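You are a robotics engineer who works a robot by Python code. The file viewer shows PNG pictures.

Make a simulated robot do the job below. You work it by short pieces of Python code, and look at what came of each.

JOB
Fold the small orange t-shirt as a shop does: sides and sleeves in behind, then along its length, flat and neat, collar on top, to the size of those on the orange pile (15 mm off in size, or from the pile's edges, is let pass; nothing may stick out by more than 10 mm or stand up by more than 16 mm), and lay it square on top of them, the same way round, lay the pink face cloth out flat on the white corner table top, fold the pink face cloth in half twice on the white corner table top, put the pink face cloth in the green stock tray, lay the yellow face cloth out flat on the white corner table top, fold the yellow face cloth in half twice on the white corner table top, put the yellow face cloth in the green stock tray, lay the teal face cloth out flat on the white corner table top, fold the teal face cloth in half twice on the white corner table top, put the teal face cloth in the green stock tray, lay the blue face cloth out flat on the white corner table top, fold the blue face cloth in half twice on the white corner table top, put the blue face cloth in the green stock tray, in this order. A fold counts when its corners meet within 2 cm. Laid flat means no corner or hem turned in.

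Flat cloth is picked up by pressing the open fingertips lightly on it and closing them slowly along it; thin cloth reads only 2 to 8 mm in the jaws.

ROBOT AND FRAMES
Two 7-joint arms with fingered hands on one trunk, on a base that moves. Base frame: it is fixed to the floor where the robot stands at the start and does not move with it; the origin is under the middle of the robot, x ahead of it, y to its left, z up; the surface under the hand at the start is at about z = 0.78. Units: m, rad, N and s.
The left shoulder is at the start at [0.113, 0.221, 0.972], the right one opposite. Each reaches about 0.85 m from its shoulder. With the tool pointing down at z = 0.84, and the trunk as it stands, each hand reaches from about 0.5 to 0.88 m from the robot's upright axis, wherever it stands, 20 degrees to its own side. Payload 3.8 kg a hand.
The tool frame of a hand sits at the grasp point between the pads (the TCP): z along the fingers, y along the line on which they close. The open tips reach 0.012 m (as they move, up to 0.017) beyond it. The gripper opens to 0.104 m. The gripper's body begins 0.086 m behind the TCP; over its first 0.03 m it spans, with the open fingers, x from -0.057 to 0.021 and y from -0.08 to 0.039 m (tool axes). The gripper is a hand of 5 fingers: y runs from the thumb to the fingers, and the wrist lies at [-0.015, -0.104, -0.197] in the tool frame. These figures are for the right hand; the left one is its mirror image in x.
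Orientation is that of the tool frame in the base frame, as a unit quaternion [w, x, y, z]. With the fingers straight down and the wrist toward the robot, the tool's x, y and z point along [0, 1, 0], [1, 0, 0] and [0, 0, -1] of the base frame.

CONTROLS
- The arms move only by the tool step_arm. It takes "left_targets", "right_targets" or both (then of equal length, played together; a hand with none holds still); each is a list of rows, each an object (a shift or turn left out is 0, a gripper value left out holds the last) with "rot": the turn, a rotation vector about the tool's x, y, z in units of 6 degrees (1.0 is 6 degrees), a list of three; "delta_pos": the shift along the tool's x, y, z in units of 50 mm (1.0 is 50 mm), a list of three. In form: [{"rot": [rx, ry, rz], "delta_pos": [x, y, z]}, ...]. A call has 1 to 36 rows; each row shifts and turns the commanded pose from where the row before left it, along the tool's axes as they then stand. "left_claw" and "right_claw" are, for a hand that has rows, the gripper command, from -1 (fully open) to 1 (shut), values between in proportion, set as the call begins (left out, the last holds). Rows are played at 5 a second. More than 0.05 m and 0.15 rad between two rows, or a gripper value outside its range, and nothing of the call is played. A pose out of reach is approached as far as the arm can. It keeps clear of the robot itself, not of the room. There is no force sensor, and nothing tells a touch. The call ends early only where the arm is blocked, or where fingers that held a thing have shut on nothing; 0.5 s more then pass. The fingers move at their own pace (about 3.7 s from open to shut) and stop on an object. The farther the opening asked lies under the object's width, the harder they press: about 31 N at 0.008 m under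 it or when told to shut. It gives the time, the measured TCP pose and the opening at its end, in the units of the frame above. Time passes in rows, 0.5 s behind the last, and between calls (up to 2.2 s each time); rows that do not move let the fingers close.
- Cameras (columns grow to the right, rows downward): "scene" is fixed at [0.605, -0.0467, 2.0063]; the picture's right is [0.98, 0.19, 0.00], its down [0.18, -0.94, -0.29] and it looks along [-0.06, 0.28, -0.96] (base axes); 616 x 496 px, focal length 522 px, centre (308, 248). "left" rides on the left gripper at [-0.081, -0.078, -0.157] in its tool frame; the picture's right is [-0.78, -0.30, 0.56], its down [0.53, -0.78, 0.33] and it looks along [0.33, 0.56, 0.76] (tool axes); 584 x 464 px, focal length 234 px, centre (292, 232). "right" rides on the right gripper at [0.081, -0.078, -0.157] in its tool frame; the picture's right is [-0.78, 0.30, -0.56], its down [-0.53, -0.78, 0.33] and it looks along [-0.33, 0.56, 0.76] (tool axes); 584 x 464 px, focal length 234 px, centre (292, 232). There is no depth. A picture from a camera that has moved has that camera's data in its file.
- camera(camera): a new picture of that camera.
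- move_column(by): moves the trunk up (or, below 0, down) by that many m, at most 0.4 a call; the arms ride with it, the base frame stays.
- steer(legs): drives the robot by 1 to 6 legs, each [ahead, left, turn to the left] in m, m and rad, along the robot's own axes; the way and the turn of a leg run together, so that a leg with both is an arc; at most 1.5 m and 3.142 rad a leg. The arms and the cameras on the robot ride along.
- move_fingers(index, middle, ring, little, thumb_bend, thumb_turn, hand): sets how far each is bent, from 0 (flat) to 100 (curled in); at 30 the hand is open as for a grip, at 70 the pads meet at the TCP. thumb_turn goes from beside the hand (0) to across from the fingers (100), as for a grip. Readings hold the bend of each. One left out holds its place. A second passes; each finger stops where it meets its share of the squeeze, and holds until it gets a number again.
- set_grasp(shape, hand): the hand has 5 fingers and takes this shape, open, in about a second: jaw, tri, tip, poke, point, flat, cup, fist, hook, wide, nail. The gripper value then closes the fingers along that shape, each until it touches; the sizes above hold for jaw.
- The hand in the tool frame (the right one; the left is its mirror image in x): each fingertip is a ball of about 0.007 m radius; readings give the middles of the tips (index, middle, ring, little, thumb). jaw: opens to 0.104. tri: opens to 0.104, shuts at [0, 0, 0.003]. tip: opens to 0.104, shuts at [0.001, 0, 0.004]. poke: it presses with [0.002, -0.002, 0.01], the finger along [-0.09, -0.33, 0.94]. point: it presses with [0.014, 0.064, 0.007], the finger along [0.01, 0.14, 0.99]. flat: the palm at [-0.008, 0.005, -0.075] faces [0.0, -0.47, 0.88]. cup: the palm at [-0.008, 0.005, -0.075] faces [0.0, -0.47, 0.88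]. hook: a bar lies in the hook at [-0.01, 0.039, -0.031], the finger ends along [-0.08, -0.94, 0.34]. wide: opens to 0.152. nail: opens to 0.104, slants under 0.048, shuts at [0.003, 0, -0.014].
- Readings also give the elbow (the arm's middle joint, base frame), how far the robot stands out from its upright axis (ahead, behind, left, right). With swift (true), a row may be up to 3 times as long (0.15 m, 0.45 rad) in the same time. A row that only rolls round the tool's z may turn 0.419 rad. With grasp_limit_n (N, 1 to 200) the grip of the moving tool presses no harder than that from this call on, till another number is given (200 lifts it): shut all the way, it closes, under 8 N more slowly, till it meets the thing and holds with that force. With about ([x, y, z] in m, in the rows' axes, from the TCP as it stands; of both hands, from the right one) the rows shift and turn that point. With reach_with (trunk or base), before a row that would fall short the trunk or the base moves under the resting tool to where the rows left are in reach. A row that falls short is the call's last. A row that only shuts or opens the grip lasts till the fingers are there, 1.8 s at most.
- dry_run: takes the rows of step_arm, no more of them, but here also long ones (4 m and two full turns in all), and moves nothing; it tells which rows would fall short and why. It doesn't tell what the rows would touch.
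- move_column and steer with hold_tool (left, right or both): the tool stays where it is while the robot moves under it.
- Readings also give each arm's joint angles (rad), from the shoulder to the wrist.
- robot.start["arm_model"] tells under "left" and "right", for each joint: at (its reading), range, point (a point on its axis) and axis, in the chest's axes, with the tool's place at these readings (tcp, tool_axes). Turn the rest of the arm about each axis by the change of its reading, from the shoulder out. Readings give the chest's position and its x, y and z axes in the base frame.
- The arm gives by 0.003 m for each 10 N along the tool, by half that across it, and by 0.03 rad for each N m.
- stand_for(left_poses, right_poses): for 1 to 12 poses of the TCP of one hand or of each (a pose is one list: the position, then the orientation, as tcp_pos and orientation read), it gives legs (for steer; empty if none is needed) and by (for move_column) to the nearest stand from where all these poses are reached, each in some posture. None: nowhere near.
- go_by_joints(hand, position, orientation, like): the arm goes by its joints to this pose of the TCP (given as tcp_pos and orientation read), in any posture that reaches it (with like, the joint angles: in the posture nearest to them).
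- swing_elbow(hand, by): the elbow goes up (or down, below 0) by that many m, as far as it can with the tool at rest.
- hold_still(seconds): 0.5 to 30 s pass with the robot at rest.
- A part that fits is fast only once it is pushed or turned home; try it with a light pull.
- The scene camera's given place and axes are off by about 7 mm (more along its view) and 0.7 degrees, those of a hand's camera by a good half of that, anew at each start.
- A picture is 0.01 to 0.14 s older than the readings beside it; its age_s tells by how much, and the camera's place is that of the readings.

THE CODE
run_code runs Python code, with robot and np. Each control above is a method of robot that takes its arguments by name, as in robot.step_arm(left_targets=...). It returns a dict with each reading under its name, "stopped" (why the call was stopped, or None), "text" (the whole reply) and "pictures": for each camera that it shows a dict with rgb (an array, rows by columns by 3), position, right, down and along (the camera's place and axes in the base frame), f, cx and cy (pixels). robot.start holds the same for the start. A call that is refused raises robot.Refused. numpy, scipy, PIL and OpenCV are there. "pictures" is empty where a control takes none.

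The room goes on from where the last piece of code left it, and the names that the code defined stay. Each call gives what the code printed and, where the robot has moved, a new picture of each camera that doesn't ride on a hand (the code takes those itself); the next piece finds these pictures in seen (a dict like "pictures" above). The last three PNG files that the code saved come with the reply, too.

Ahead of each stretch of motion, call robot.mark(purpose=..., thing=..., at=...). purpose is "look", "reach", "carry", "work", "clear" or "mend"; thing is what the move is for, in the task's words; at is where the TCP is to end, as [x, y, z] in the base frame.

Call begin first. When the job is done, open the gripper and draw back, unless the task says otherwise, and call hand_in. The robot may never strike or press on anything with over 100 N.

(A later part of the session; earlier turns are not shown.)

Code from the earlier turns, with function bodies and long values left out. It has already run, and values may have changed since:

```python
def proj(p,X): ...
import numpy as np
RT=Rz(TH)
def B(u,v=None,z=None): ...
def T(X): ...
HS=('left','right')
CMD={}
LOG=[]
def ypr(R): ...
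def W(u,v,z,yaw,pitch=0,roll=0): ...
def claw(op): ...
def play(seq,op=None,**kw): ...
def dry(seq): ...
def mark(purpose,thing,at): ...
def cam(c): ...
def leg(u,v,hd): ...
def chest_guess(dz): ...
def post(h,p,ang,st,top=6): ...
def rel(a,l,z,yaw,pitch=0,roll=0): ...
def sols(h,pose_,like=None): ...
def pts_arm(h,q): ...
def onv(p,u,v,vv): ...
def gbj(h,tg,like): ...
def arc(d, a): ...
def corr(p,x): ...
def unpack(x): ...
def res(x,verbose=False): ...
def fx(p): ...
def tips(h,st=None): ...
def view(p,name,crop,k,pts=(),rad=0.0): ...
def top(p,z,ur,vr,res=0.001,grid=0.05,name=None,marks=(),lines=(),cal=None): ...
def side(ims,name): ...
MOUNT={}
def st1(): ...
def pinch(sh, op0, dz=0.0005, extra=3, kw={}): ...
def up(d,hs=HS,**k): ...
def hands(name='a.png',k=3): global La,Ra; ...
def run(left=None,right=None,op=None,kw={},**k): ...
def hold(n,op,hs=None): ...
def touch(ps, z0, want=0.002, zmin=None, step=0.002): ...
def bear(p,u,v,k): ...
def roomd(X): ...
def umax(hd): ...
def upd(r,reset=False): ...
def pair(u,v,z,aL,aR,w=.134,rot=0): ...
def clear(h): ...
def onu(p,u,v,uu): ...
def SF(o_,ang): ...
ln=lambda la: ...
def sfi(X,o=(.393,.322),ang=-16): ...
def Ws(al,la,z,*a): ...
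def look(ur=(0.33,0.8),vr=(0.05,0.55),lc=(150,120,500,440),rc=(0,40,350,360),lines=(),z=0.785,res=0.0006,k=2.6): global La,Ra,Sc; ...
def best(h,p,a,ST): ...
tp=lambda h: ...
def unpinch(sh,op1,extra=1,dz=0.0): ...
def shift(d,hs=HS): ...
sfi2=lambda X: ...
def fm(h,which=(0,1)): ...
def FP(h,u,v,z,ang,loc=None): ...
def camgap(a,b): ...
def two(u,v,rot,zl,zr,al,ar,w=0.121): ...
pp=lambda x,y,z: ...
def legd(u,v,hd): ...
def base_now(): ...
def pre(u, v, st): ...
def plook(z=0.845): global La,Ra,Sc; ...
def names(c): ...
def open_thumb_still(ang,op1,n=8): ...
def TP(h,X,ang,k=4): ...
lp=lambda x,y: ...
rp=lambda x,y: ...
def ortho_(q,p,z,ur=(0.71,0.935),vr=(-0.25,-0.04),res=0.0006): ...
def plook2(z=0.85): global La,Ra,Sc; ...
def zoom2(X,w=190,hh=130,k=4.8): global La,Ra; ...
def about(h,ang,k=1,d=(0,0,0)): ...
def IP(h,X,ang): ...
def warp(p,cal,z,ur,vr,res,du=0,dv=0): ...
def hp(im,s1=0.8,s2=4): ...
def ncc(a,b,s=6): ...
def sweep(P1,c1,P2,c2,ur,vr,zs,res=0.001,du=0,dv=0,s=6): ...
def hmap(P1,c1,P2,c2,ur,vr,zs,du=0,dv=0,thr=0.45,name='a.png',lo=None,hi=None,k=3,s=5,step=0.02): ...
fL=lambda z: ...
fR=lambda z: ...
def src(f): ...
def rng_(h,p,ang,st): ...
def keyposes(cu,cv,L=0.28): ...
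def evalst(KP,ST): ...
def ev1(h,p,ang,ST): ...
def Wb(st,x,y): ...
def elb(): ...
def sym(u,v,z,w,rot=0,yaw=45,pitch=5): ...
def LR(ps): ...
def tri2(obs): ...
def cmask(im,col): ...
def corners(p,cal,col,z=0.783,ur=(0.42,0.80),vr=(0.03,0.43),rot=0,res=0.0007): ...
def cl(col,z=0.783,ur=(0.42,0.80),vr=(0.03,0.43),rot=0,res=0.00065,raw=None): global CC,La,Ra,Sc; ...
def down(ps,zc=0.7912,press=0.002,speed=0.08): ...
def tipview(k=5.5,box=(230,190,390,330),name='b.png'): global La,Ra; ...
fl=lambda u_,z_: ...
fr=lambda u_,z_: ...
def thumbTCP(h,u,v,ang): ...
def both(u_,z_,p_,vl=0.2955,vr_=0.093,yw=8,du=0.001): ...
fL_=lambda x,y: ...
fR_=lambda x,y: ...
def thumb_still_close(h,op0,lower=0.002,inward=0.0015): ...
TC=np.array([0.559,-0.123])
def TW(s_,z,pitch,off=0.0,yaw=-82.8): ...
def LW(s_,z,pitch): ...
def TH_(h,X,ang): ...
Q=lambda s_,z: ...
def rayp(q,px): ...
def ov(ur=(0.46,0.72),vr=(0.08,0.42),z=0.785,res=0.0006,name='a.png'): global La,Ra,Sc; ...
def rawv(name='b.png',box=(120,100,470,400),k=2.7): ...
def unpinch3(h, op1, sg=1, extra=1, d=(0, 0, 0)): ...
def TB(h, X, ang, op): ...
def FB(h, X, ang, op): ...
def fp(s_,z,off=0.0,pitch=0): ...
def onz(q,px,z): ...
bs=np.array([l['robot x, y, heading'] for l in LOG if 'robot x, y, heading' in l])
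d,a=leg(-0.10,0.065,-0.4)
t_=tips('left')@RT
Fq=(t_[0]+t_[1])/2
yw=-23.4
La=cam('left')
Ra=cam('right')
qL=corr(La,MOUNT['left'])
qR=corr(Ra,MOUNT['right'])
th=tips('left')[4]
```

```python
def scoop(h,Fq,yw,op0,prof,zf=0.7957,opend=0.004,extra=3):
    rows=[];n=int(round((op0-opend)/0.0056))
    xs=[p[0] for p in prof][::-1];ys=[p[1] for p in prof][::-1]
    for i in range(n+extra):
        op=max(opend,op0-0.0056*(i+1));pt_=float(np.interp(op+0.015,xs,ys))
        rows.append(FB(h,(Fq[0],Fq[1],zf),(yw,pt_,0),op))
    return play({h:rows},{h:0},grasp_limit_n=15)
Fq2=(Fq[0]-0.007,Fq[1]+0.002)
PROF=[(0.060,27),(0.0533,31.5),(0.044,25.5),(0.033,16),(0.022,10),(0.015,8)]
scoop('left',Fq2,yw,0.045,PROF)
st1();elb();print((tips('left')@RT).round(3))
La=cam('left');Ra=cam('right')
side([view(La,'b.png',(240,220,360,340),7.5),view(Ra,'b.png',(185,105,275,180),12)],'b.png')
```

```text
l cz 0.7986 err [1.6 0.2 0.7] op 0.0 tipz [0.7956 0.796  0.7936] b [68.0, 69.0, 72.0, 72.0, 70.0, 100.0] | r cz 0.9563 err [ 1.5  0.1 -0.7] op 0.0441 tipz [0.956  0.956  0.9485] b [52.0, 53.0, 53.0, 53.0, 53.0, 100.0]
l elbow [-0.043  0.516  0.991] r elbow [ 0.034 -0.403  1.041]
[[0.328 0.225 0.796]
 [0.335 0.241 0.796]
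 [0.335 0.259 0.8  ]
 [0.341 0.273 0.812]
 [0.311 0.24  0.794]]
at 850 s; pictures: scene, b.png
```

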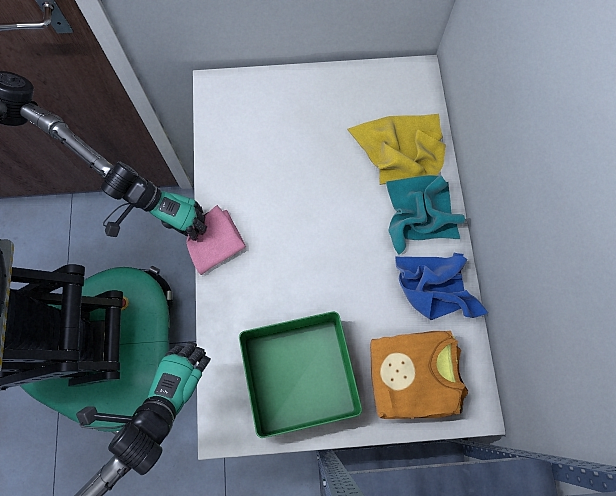

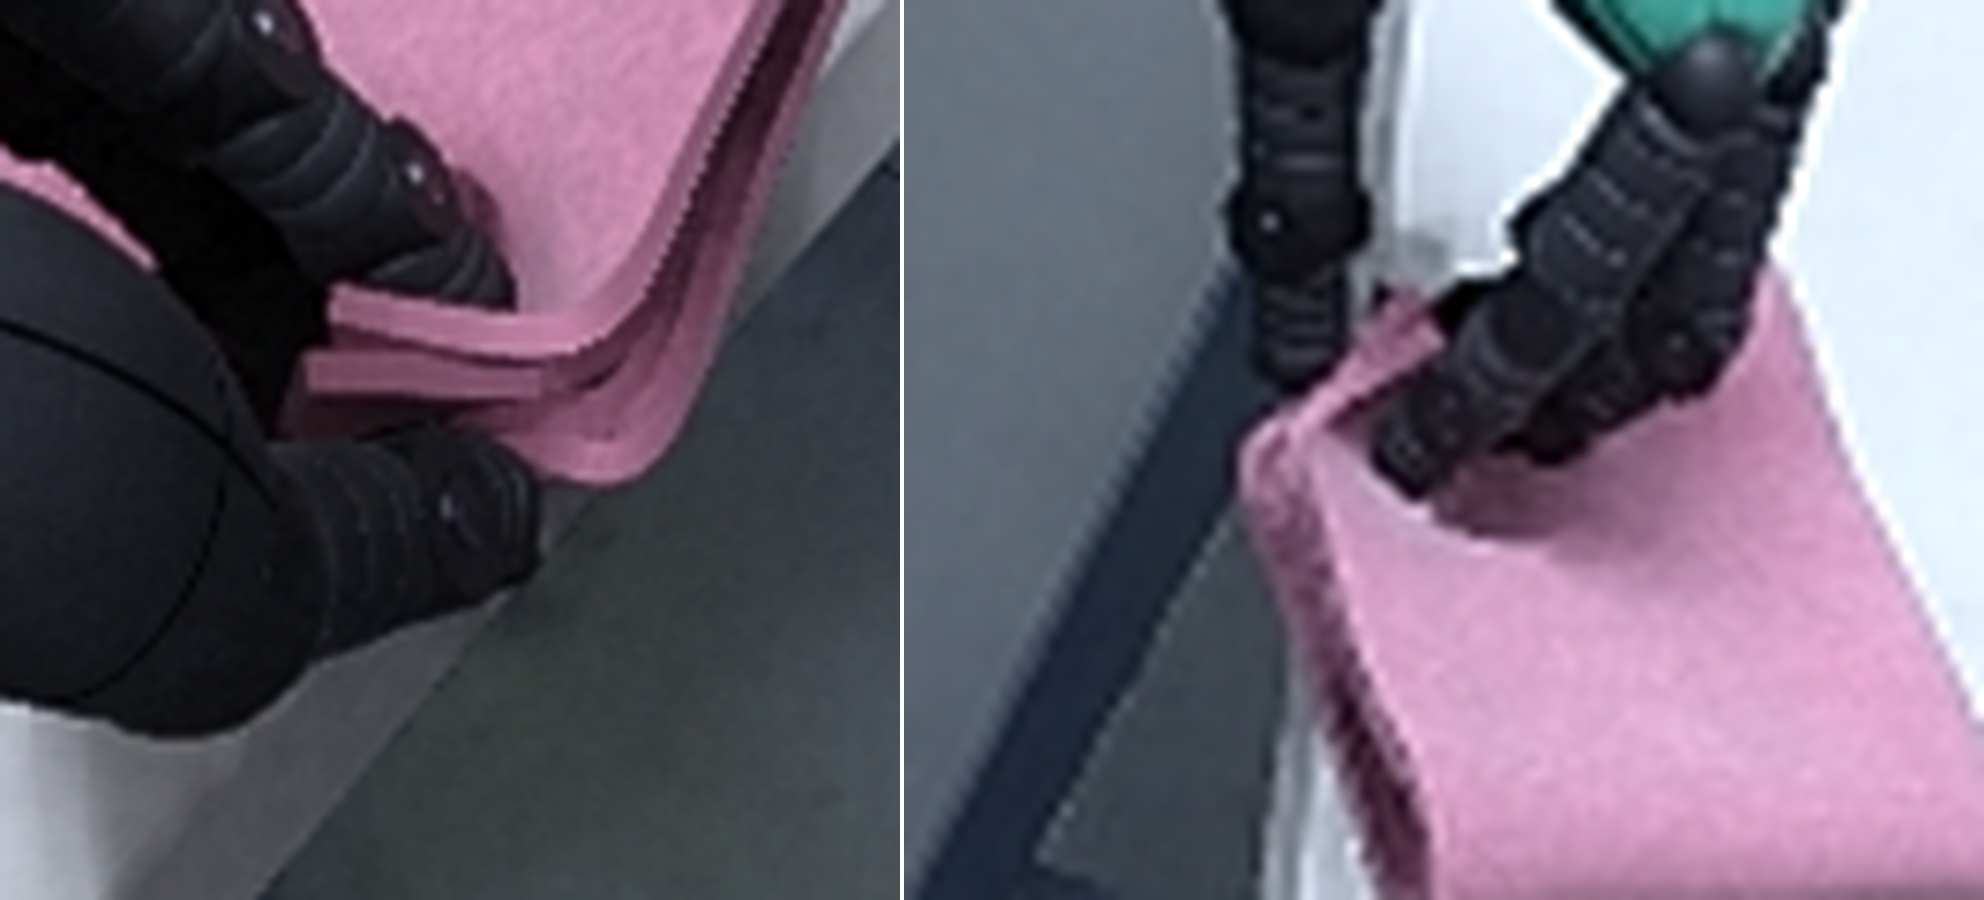

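```python
p=T(CMD['left'][0]);print(p)
mark('carry','pink face cloth',W(0.41,0.20,0.93,-28,8,0))
dg=np.array([np.cos(np.radians(yw)),np.sin(np.radians(yw))])
run(left=[W(*(p[:2]+dg*0.006),0.825,yw,8,0),W(*(p[:2]+dg*0.03),0.865,yw,8,0),W(*(p[:2]+dg*0.07),0.905,-26,8,0),W(*(p[:2]+dg*0.10),0.935,-28,8,0)],speed=0.09)
st1();elb()
La=cam('left');Ra=cam('right')
side([view(La,'b.png',(200,170,420,380),4.3),view(Ra,'b.png',(170,30,370,230),4.5)],'b.png')
```

```text
[0.32229423 0.23384132 0.79863331]
l cz 0.9350 err [ 1.   0.3 -0.5] op 0.0 tipz [0.9307 0.9305 0.9287] b [67.0, 69.0, 72.0, 72.0, 69.0, 100.0] | r cz 0.9563 err [ 1.6  0.3 -0.7] op 0.0441 tipz [0.956  0.956  0.9485] b [52.0, 53.0, 53.0, 53.0, 53.0, 100.0]
l elbow [0.077 0.47  0.991] r elbow [ 0.034 -0.403  1.041]
at 854 s; pictures: scene, b.png
```

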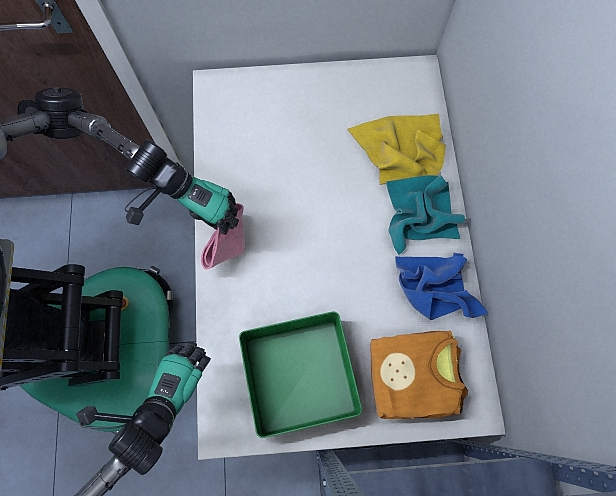

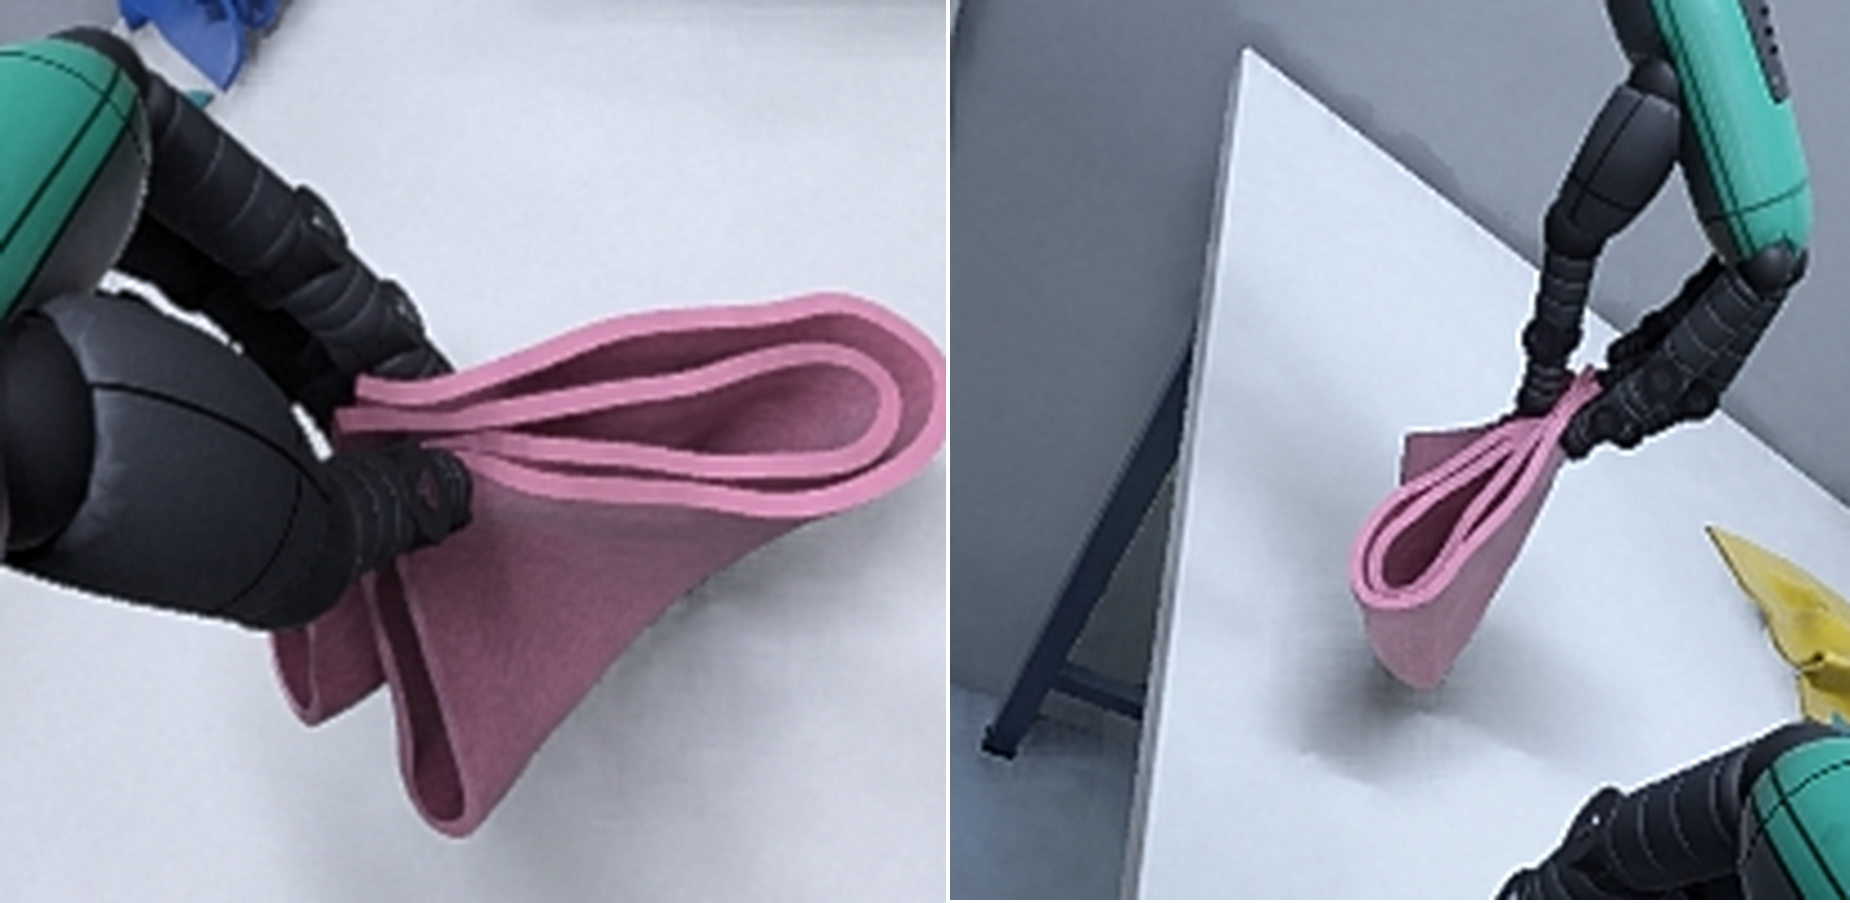

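```python
DG=np.array([np.cos(np.radians(-37.8)),np.sin(np.radians(-37.8))])
def DW(x,z,pitch,off=0.0,yaw=-37.8):
    d_=np.array([np.cos(np.radians(yaw)),np.sin(np.radians(yaw))]);q=np.array(TC[:2])+d_*x+np.array([-d_[1],d_[0]])*off
    return W(q[0],q[1],z,yaw,pitch,0)
st=(0.05,0.0,-5,0.17)
for x,z,pt_ in ((0.055,1.04,15),(0.06,0.925,20),(-0.068,0.812,-15)):
    print(rng_('left',tuple(T(DW(x,z,pt_)[0])),(-37.8,pt_,0),st))
print(rng_('right',(0.44,-0.37,1.0),(40,10,0),st))
mark('carry','pink face cloth',DW(-0.068,0.812,-15))
run(left=[W(0.42,0.17,0.99,-30,9,0),W(0.41,0.09,1.045,-33,12,0)],right=[W(0.32,-0.19,0.99,58,9,0),W(0.31,-0.28,1.01,45,10,0)],speed=0.12)
elb()
d,a=leg(0.045,0.0,-5);print(d,a)
r=upd(robot.steer(legs=[arc(d,a)]),True);print(base_now());st1();elb();print(tp('left'),tp('right'))
La=cam('left');Ra=cam('right');rawv(box=(60,40,524,440),k=2.0)
```

```text
l (np.float64(0.6024585256806629), np.float64(-0.1567098879509137), np.float64(1.04)) (-37.8, 15, 0) slack 0.161 n 50 bestsc 0.76 elb u 0.30..0.41 v 0.10..0.27 z 0.98..1.38 clear 0.11..0.22
l (np.float64(0.6064093007425415), np.float64(-0.15977442321917854), np.float64(0.925)) (-37.8, 20, 0) slack 0.160 n 43 bestsc 0.70 elb u 0.24..0.41 v 0.11..0.27 z 0.92..1.30 clear 0.09..0.14
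l (np.float64(0.5052694591584531), np.float64(-0.0813223203515976), np.float64(0.812)) (-37.8, -15, 0) slack 0.161 n 46 bestsc 0.47 elb u 0.23..0.41 v 0.15..0.28 z 0.91..1.27 clear 0.08..0.09
r (0.44, -0.37, 1.0) (40, 10, 0) slack 0.261 n 56 bestsc 0.42 elb u 0.02..0.32 v -0.51..-0.18 z 0.93..1.42 clear 0.19..0.19
l elbow [0.159 0.4   1.016] r elbow [-0.077 -0.432  1.063]
[ 0.15719626 -0.06031126  0.        ] -0.07374042854059537
(np.float64(0.049241672338703434), np.float64(-0.0013067919833580635), np.float64(-4.900280790079771))
l cz 1.0452 err [0. 0. 0.] op 0.0 tipz [1.042  1.0417 1.0377] b [67.0, 69.0, 72.0, 72.0, 69.0, 100.0] | r cz 1.0112 err [0. 0. 0.] op 0.0441 tipz [1.0127 1.0125 1.0031] b [52.0, 53.0, 53.0, 53.0, 53.0, 100.0]
l elbow [0.342 0.318 1.016] r elbow [ 0.046 -0.494  1.062]
[array([ 0.57400241, -0.01925276]), array([ 0.58363952, -0.00510111]), array([0.5865903 , 0.01185933]), array([ 0.56177129, -0.00422481])] [array([ 0.46243663, -0.34681457]), array([ 0.47196155, -0.36130687]), array([ 0.4830602 , -0.37327666]), array([ 0.42088835, -0.39077534])]
at 859 s; pictures: scene, b.png
```

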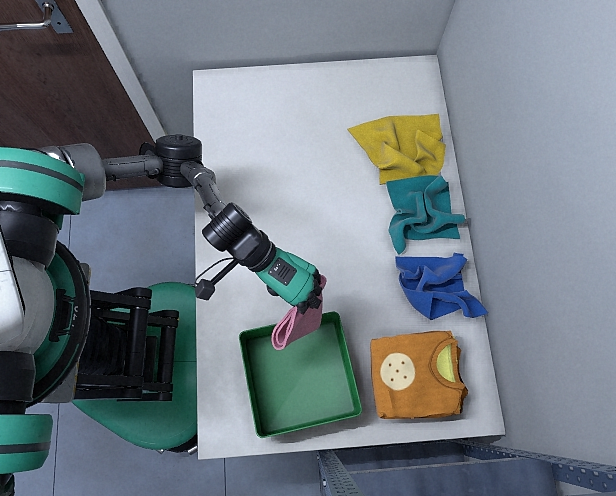

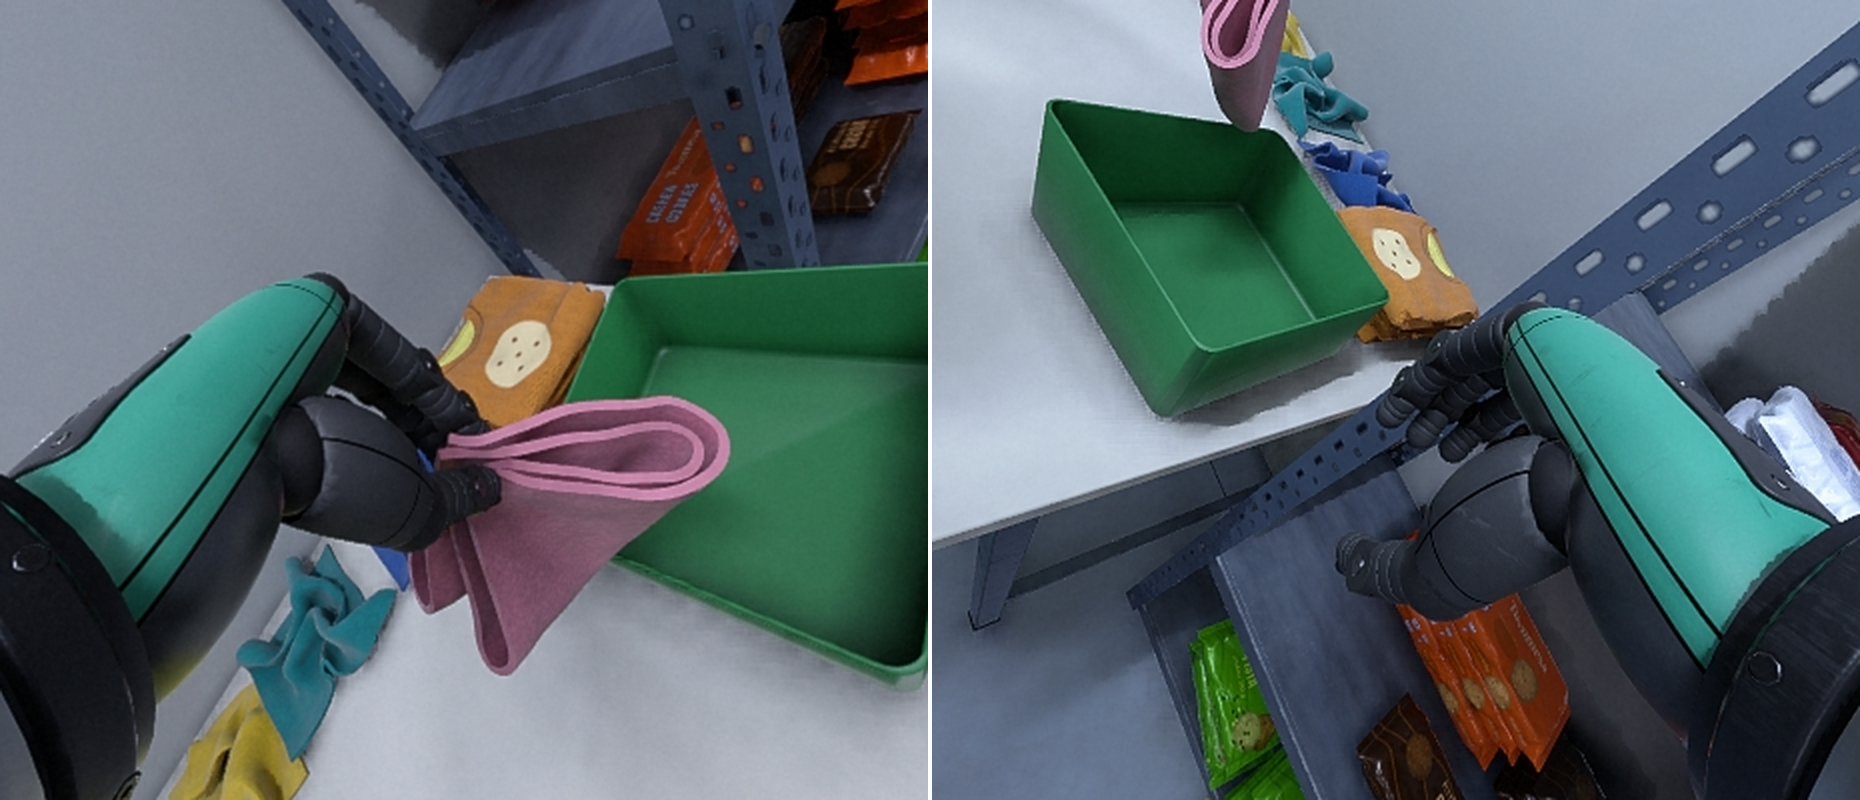

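```python
Sc=cam('scene')
rim=[(0.653,-0.002),(0.681,-0.21),(0.467,-0.243),(0.44,-0.03),(0.653,-0.002)]
side([top(p,0.885,(0.40,0.72),(-0.28,0.04),res=0.0006,grid=0.05,cal=c,lines=[rim]) for p,c in((La,MOUNT['left']),(Ra,MOUNT['right']),(Sc,None))],'a.png')
qL=corr(La,MOUNT['left']);qR=corr(Ra,MOUNT['right']);qS=fx(Sc)
P=T(CMD['left'][0]);print(P)
# tip seen by the right camera, assumed near the vertical plane of the hang
o,d=rayp(qR,(60+(1252-932)/2,40+130/2))
for z in (0.90,0.905,0.91,0.915): print(T(o+d*(z-o[2])/d[2]).round(3))
print('spine wing',tri2([(qL,60+729/2,40+455/2),(qS,277,349)]).round(3))
print('left wing',onz(qL,(60+500/2,40+674/2),0.985).round(3),onz(qL,(60+430/2,40+612/2),0.985).round(3))
```

```text
[ 0.57034802 -0.01008569  1.0452    ]
[ 0.591 -0.029  0.9  ]
[ 0.586 -0.036  0.905]
[ 0.58  -0.043  0.91 ]
[ 0.575 -0.05   0.915]
spine wing [ 0.519 -0.077  0.943]
left wing [0.548 0.061 0.985] [0.598 0.065 0.985]
at 861 s; pictures: a.png
```

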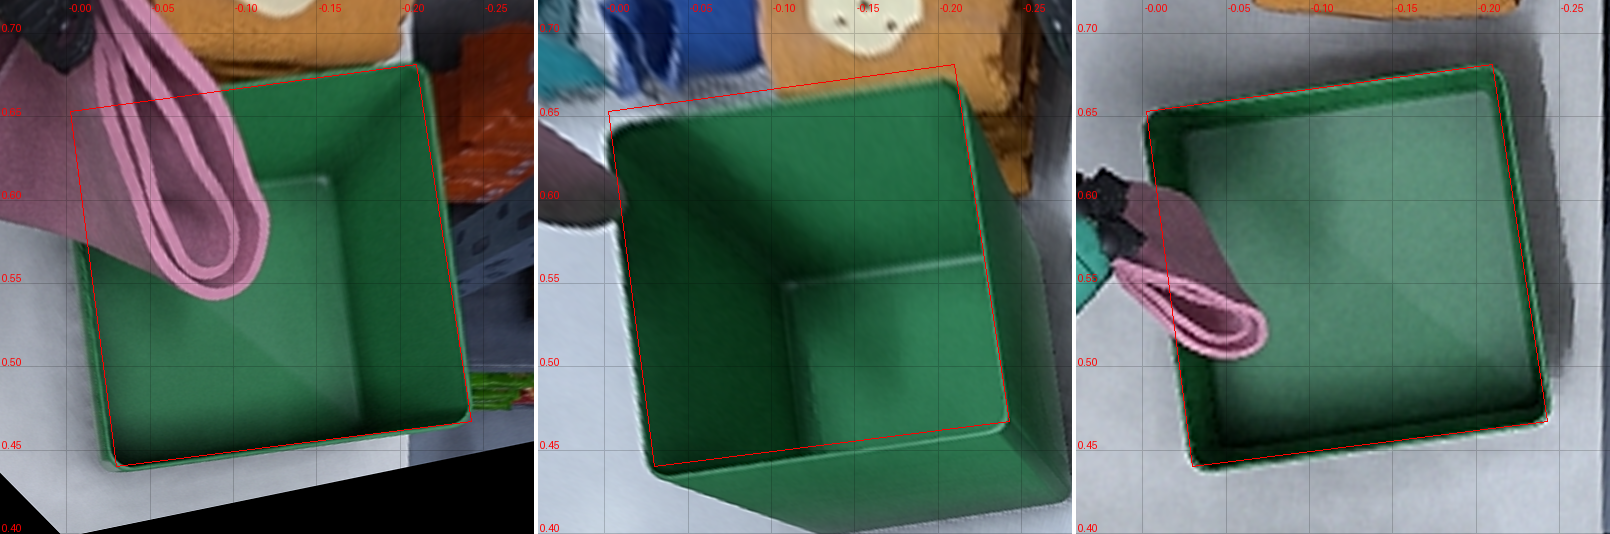

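```python
run(left=[DW(0.01,1.047,13,0.05),DW(0.048,1.035,14,0.008),DW(0.054,0.99,14,0.005),DW(0.055,0.935,14,0.005),DW(0.043,0.912,14,0.005),DW(0.02,0.888,10,0.004)],speed=0.09)
st1();elb()
def trayv(z=0.80):
    global Sc,La,Ra
    Sc=cam('scene');La=cam('left');Ra=cam('right')
    side([view(La,'b.png',(150,80,450,380),2.6),view(Ra,'b.png',(80,20,330,270),3.1)],'b.png')
    side([top(p,z,(0.42,0.70),(-0.27,0.02),res=0.0005,grid=0.02,cal=c,lines=[rim]) for p,c in((La,MOUNT['left']),(Sc,None))],'a.png')
trayv()
```

```text
l cz 0.8880 err [ 0.8 -0.1 -0.8] op 0.0 tipz [0.8837 0.8834 0.88  ] b [67.0, 70.0, 72.0, 72.0, 69.0, 100.0] | r cz 1.0112 err [ 1.3 -0.2 -0.8] op 0.0441 tipz [1.0119 1.0117 1.0023] b [52.0, 53.0, 53.0, 53.0, 53.0, 100.0]
l elbow [0.336 0.249 0.981] r elbow [ 0.046 -0.494  1.062]
at 866 s; pictures: scene, b.png, a.png
```

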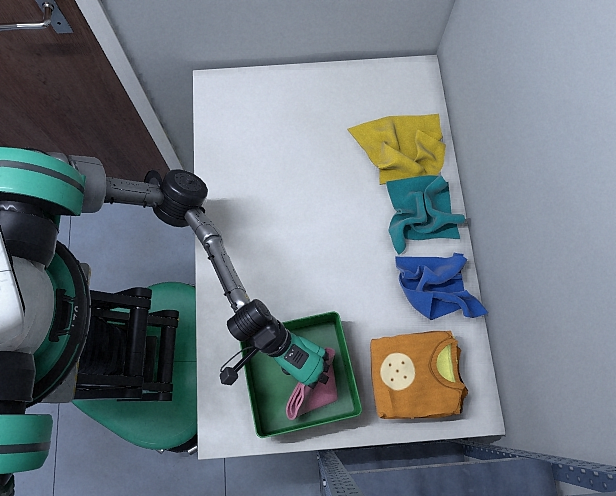

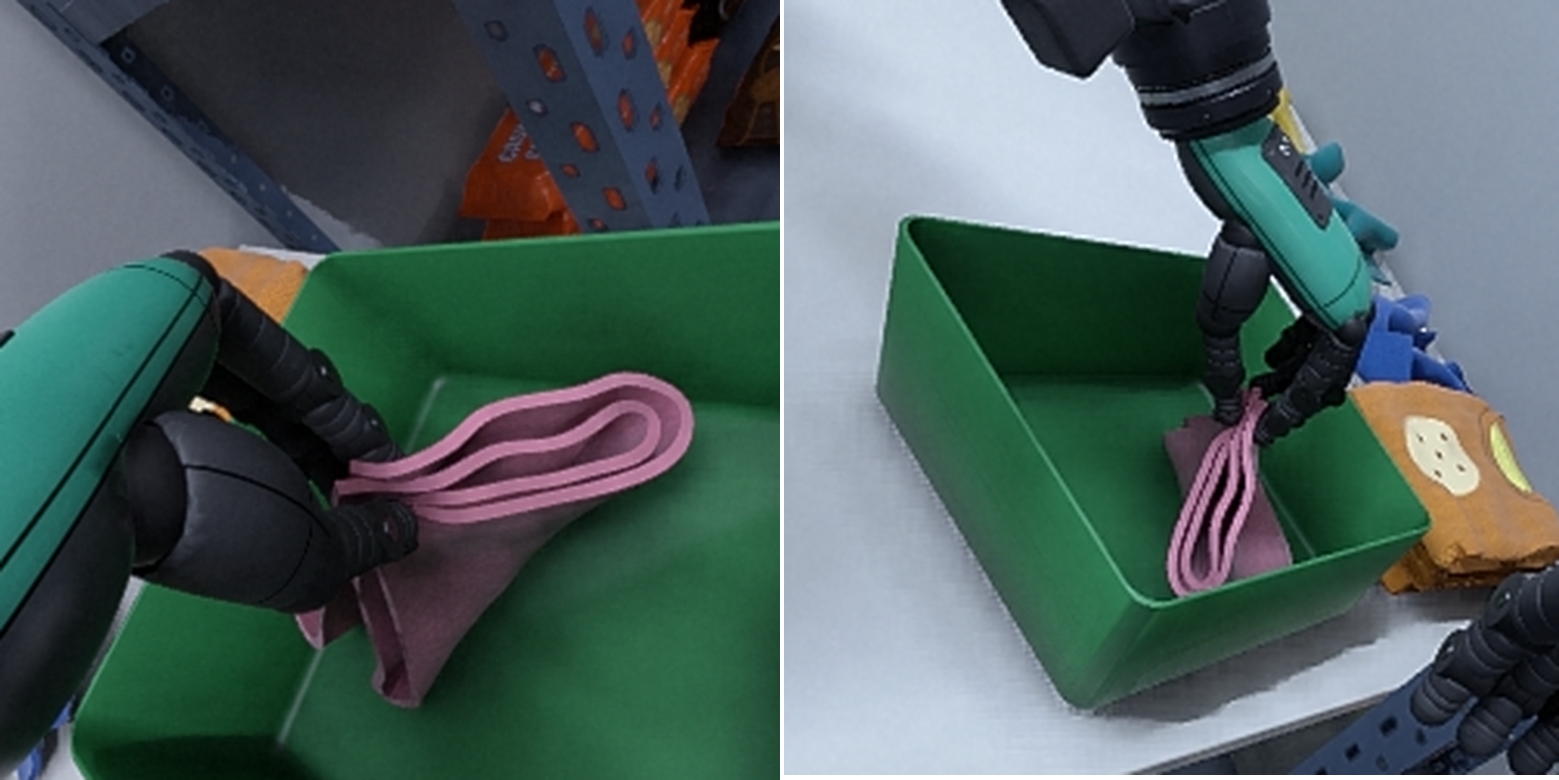

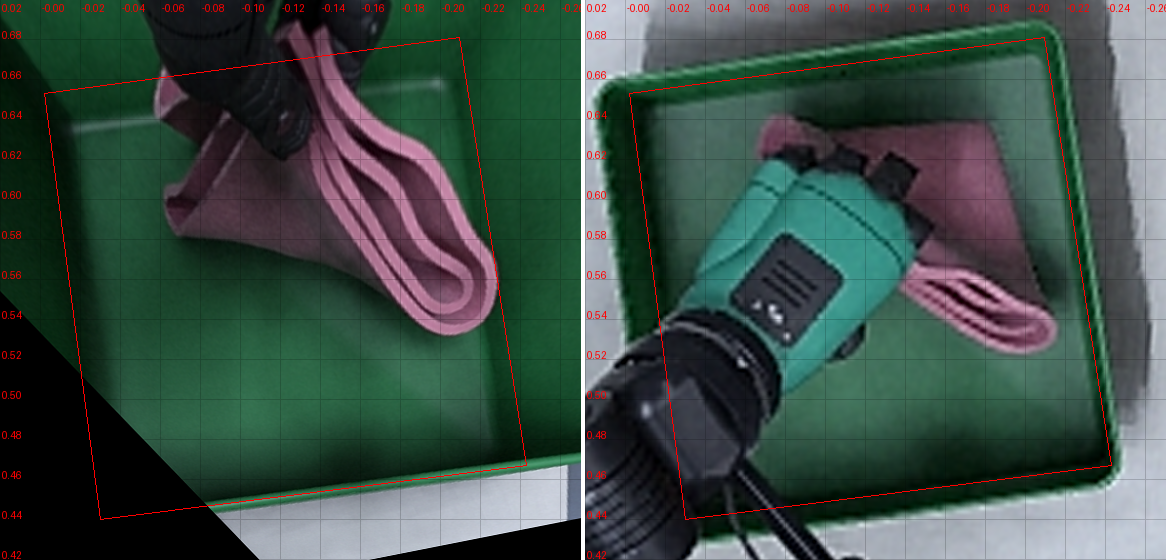

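```python
run(left=[DW(-0.005,0.862,6,0.003),DW(-0.028,0.836,0,0.002),DW(-0.044,0.817,-4,0.002),DW(-0.048,0.808,-5,0.002)],speed=0.06)
st1();elb();trayv()
```

```text
l cz 0.8080 err [ 0.8 -0.4  0.8] op 0.0 tipz [0.8036 0.8045 0.8059] b [68.0, 70.0, 72.0, 72.0, 69.0, 100.0] | r cz 1.0112 err [ 1.  -0.1 -0.7] op 0.0441 tipz [1.012  1.0118 1.0024] b [52.0, 53.0, 53.0, 53.0, 53.0, 100.0]
l elbow [0.317 0.264 0.964] r elbow [ 0.046 -0.494  1.062]
at 869 s; pictures: scene, b.png, a.png
```

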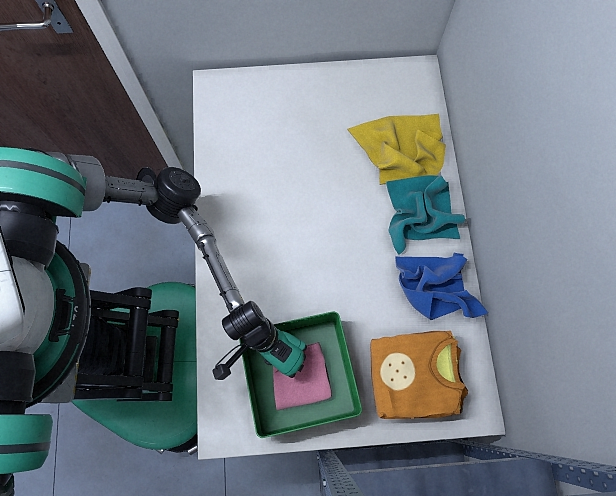

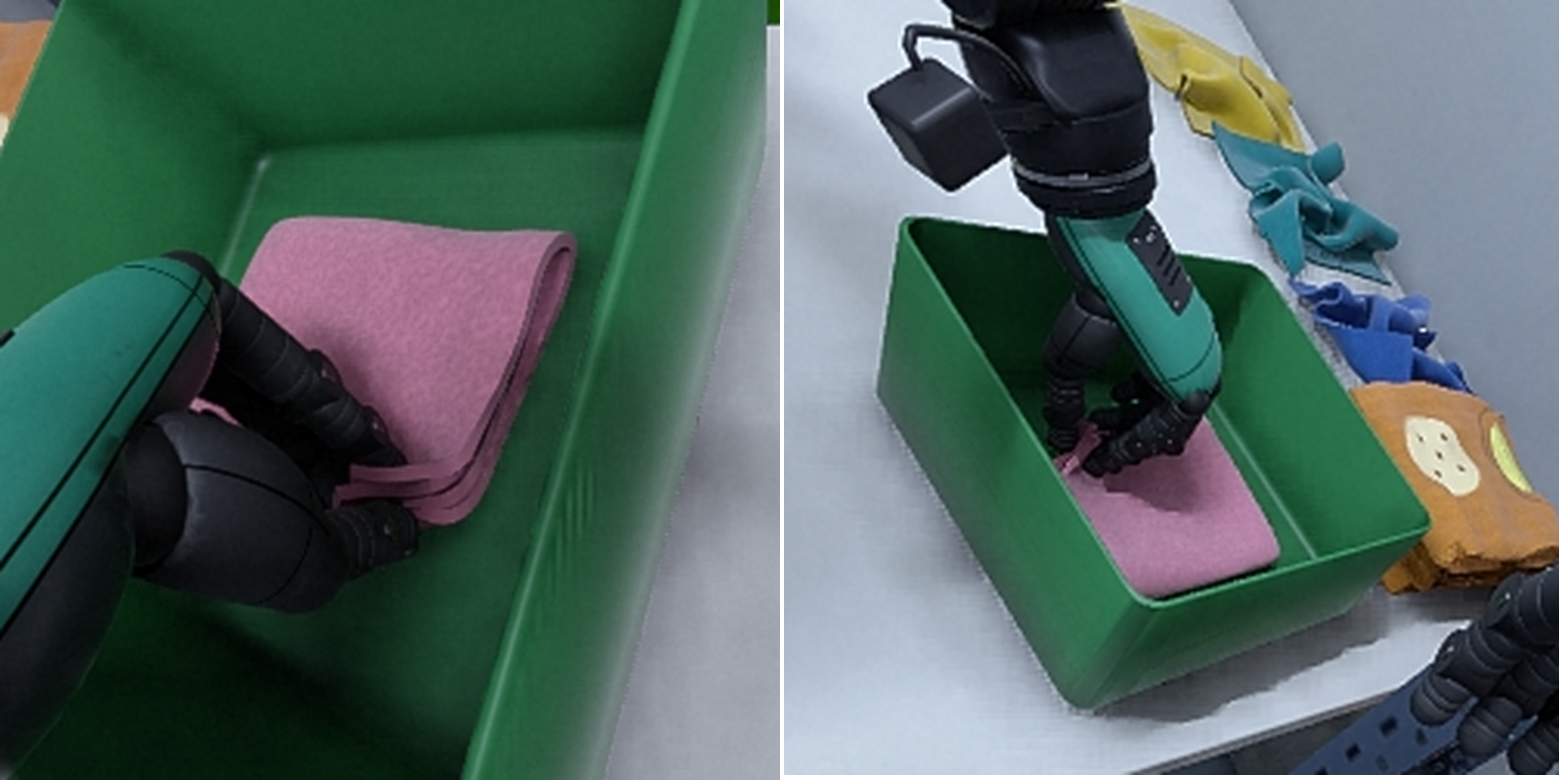

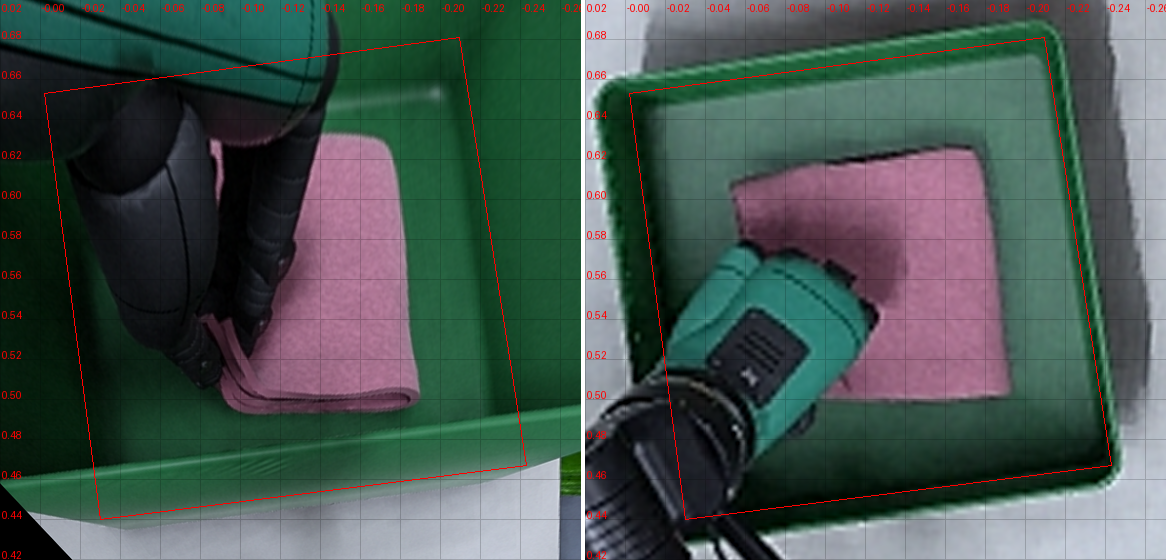

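```python
mark('clear','pink face cloth',DW(-0.04,0.93,-5,0.002))
unpinch3('left',0.028)
La=cam('left');i0=view(La,'c.png',(240,220,360,340),6)
run(left=[DW(-0.062,0.825,-6,0.002),DW(-0.058,0.86,-5,0.002),DW(-0.045,0.905,-3,0.004)],speed=0.08)
st1();trayv()
```

```text
l cz 0.9050 err [ 0.9 -0.4  0.4] op 0.0301 tipz [0.8996 0.8996 0.9044] b [60.0, 59.0, 59.0, 59.0, 58.0, 100.0] | r cz 1.0112 err [ 1.3 -0.2 -0.8] op 0.0441 tipz [1.0119 1.0117 1.0023] b [52.0, 53.0, 53.0, 53.0, 53.0, 100.0]
at 873 s; pictures: scene, c.png, b.png, a.png
```

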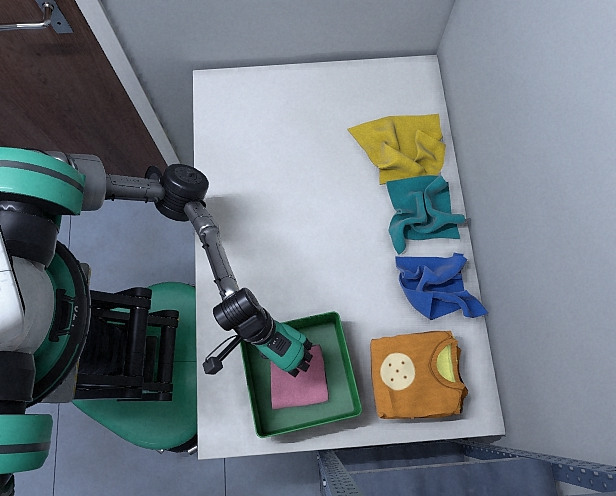

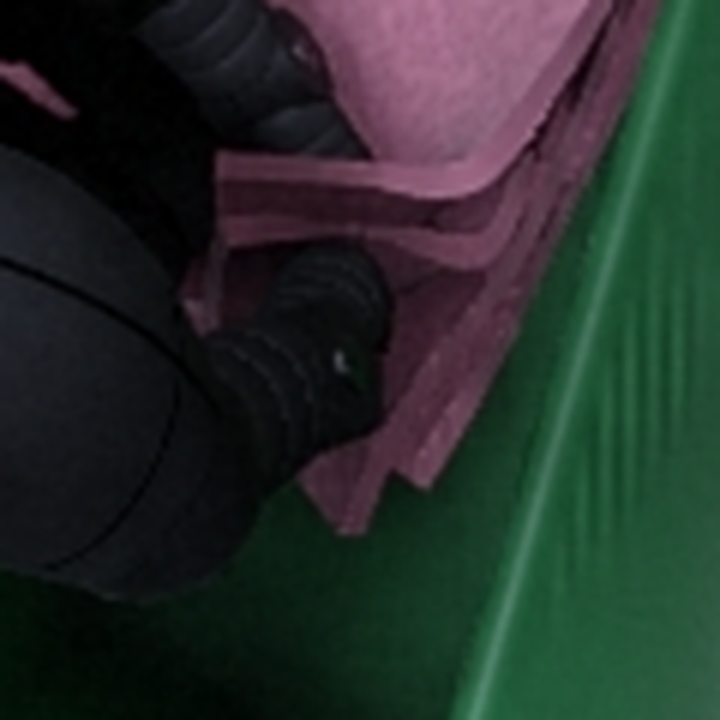

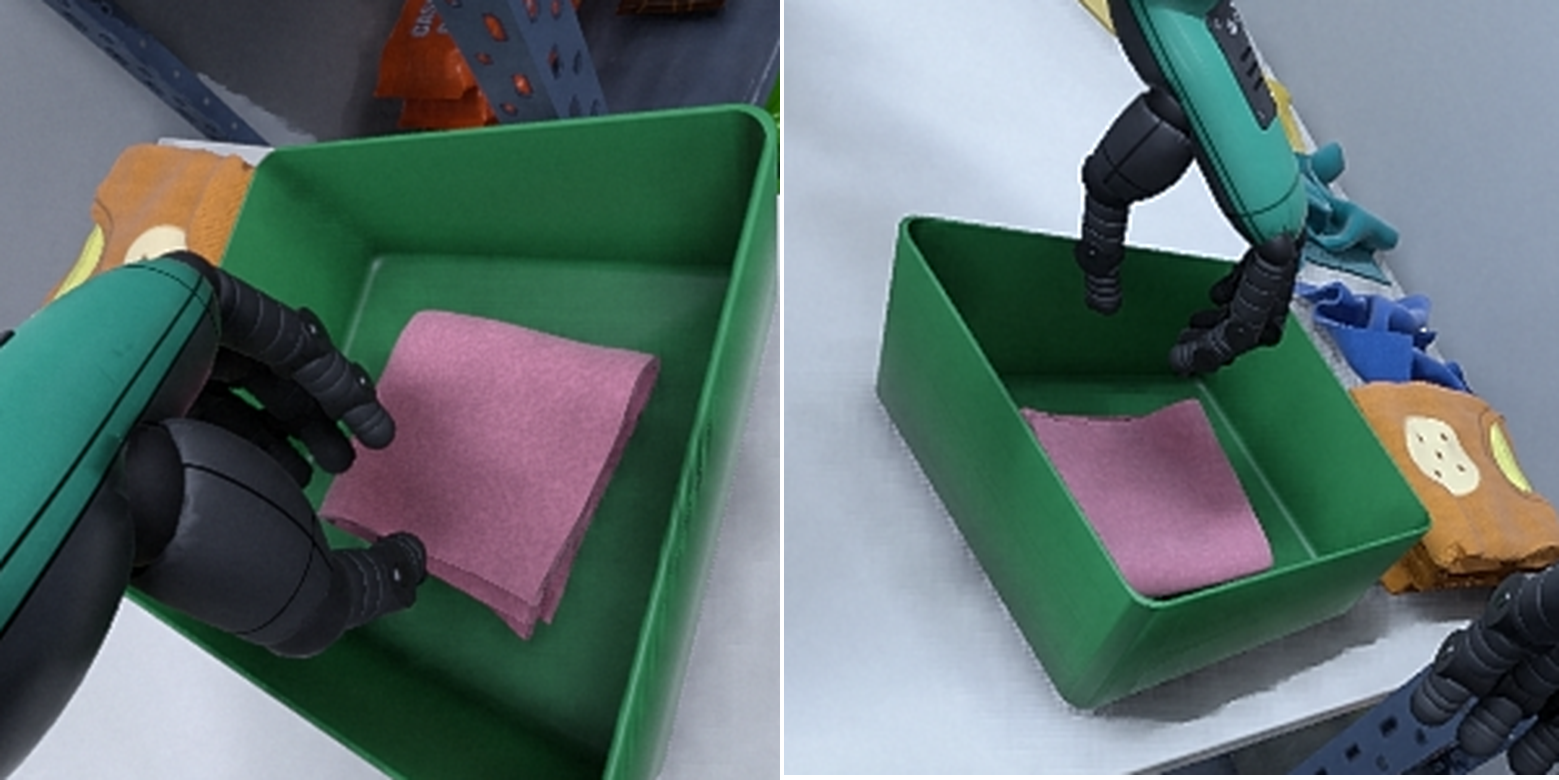

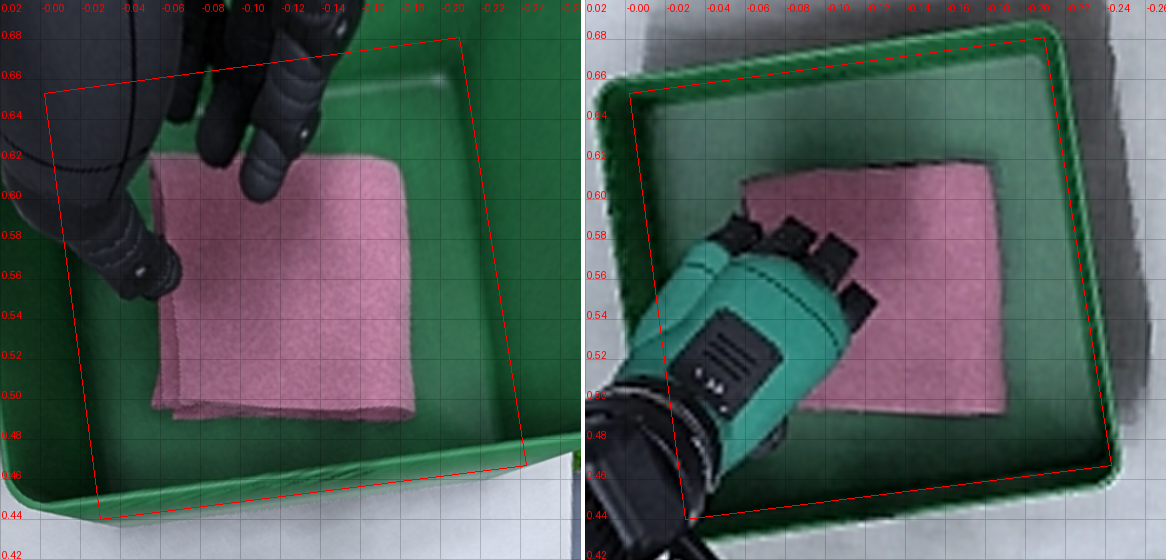

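```python
view(La,'b.png',(325,285,385,345),15)
Sc=cam('scene')
top(Sc,0.785,(0.66,1.02),(-0.08,0.62),res=0.0005,grid=0.05,name='a.png')
```

```text
at 873 s; pictures: b.png, a.png
```

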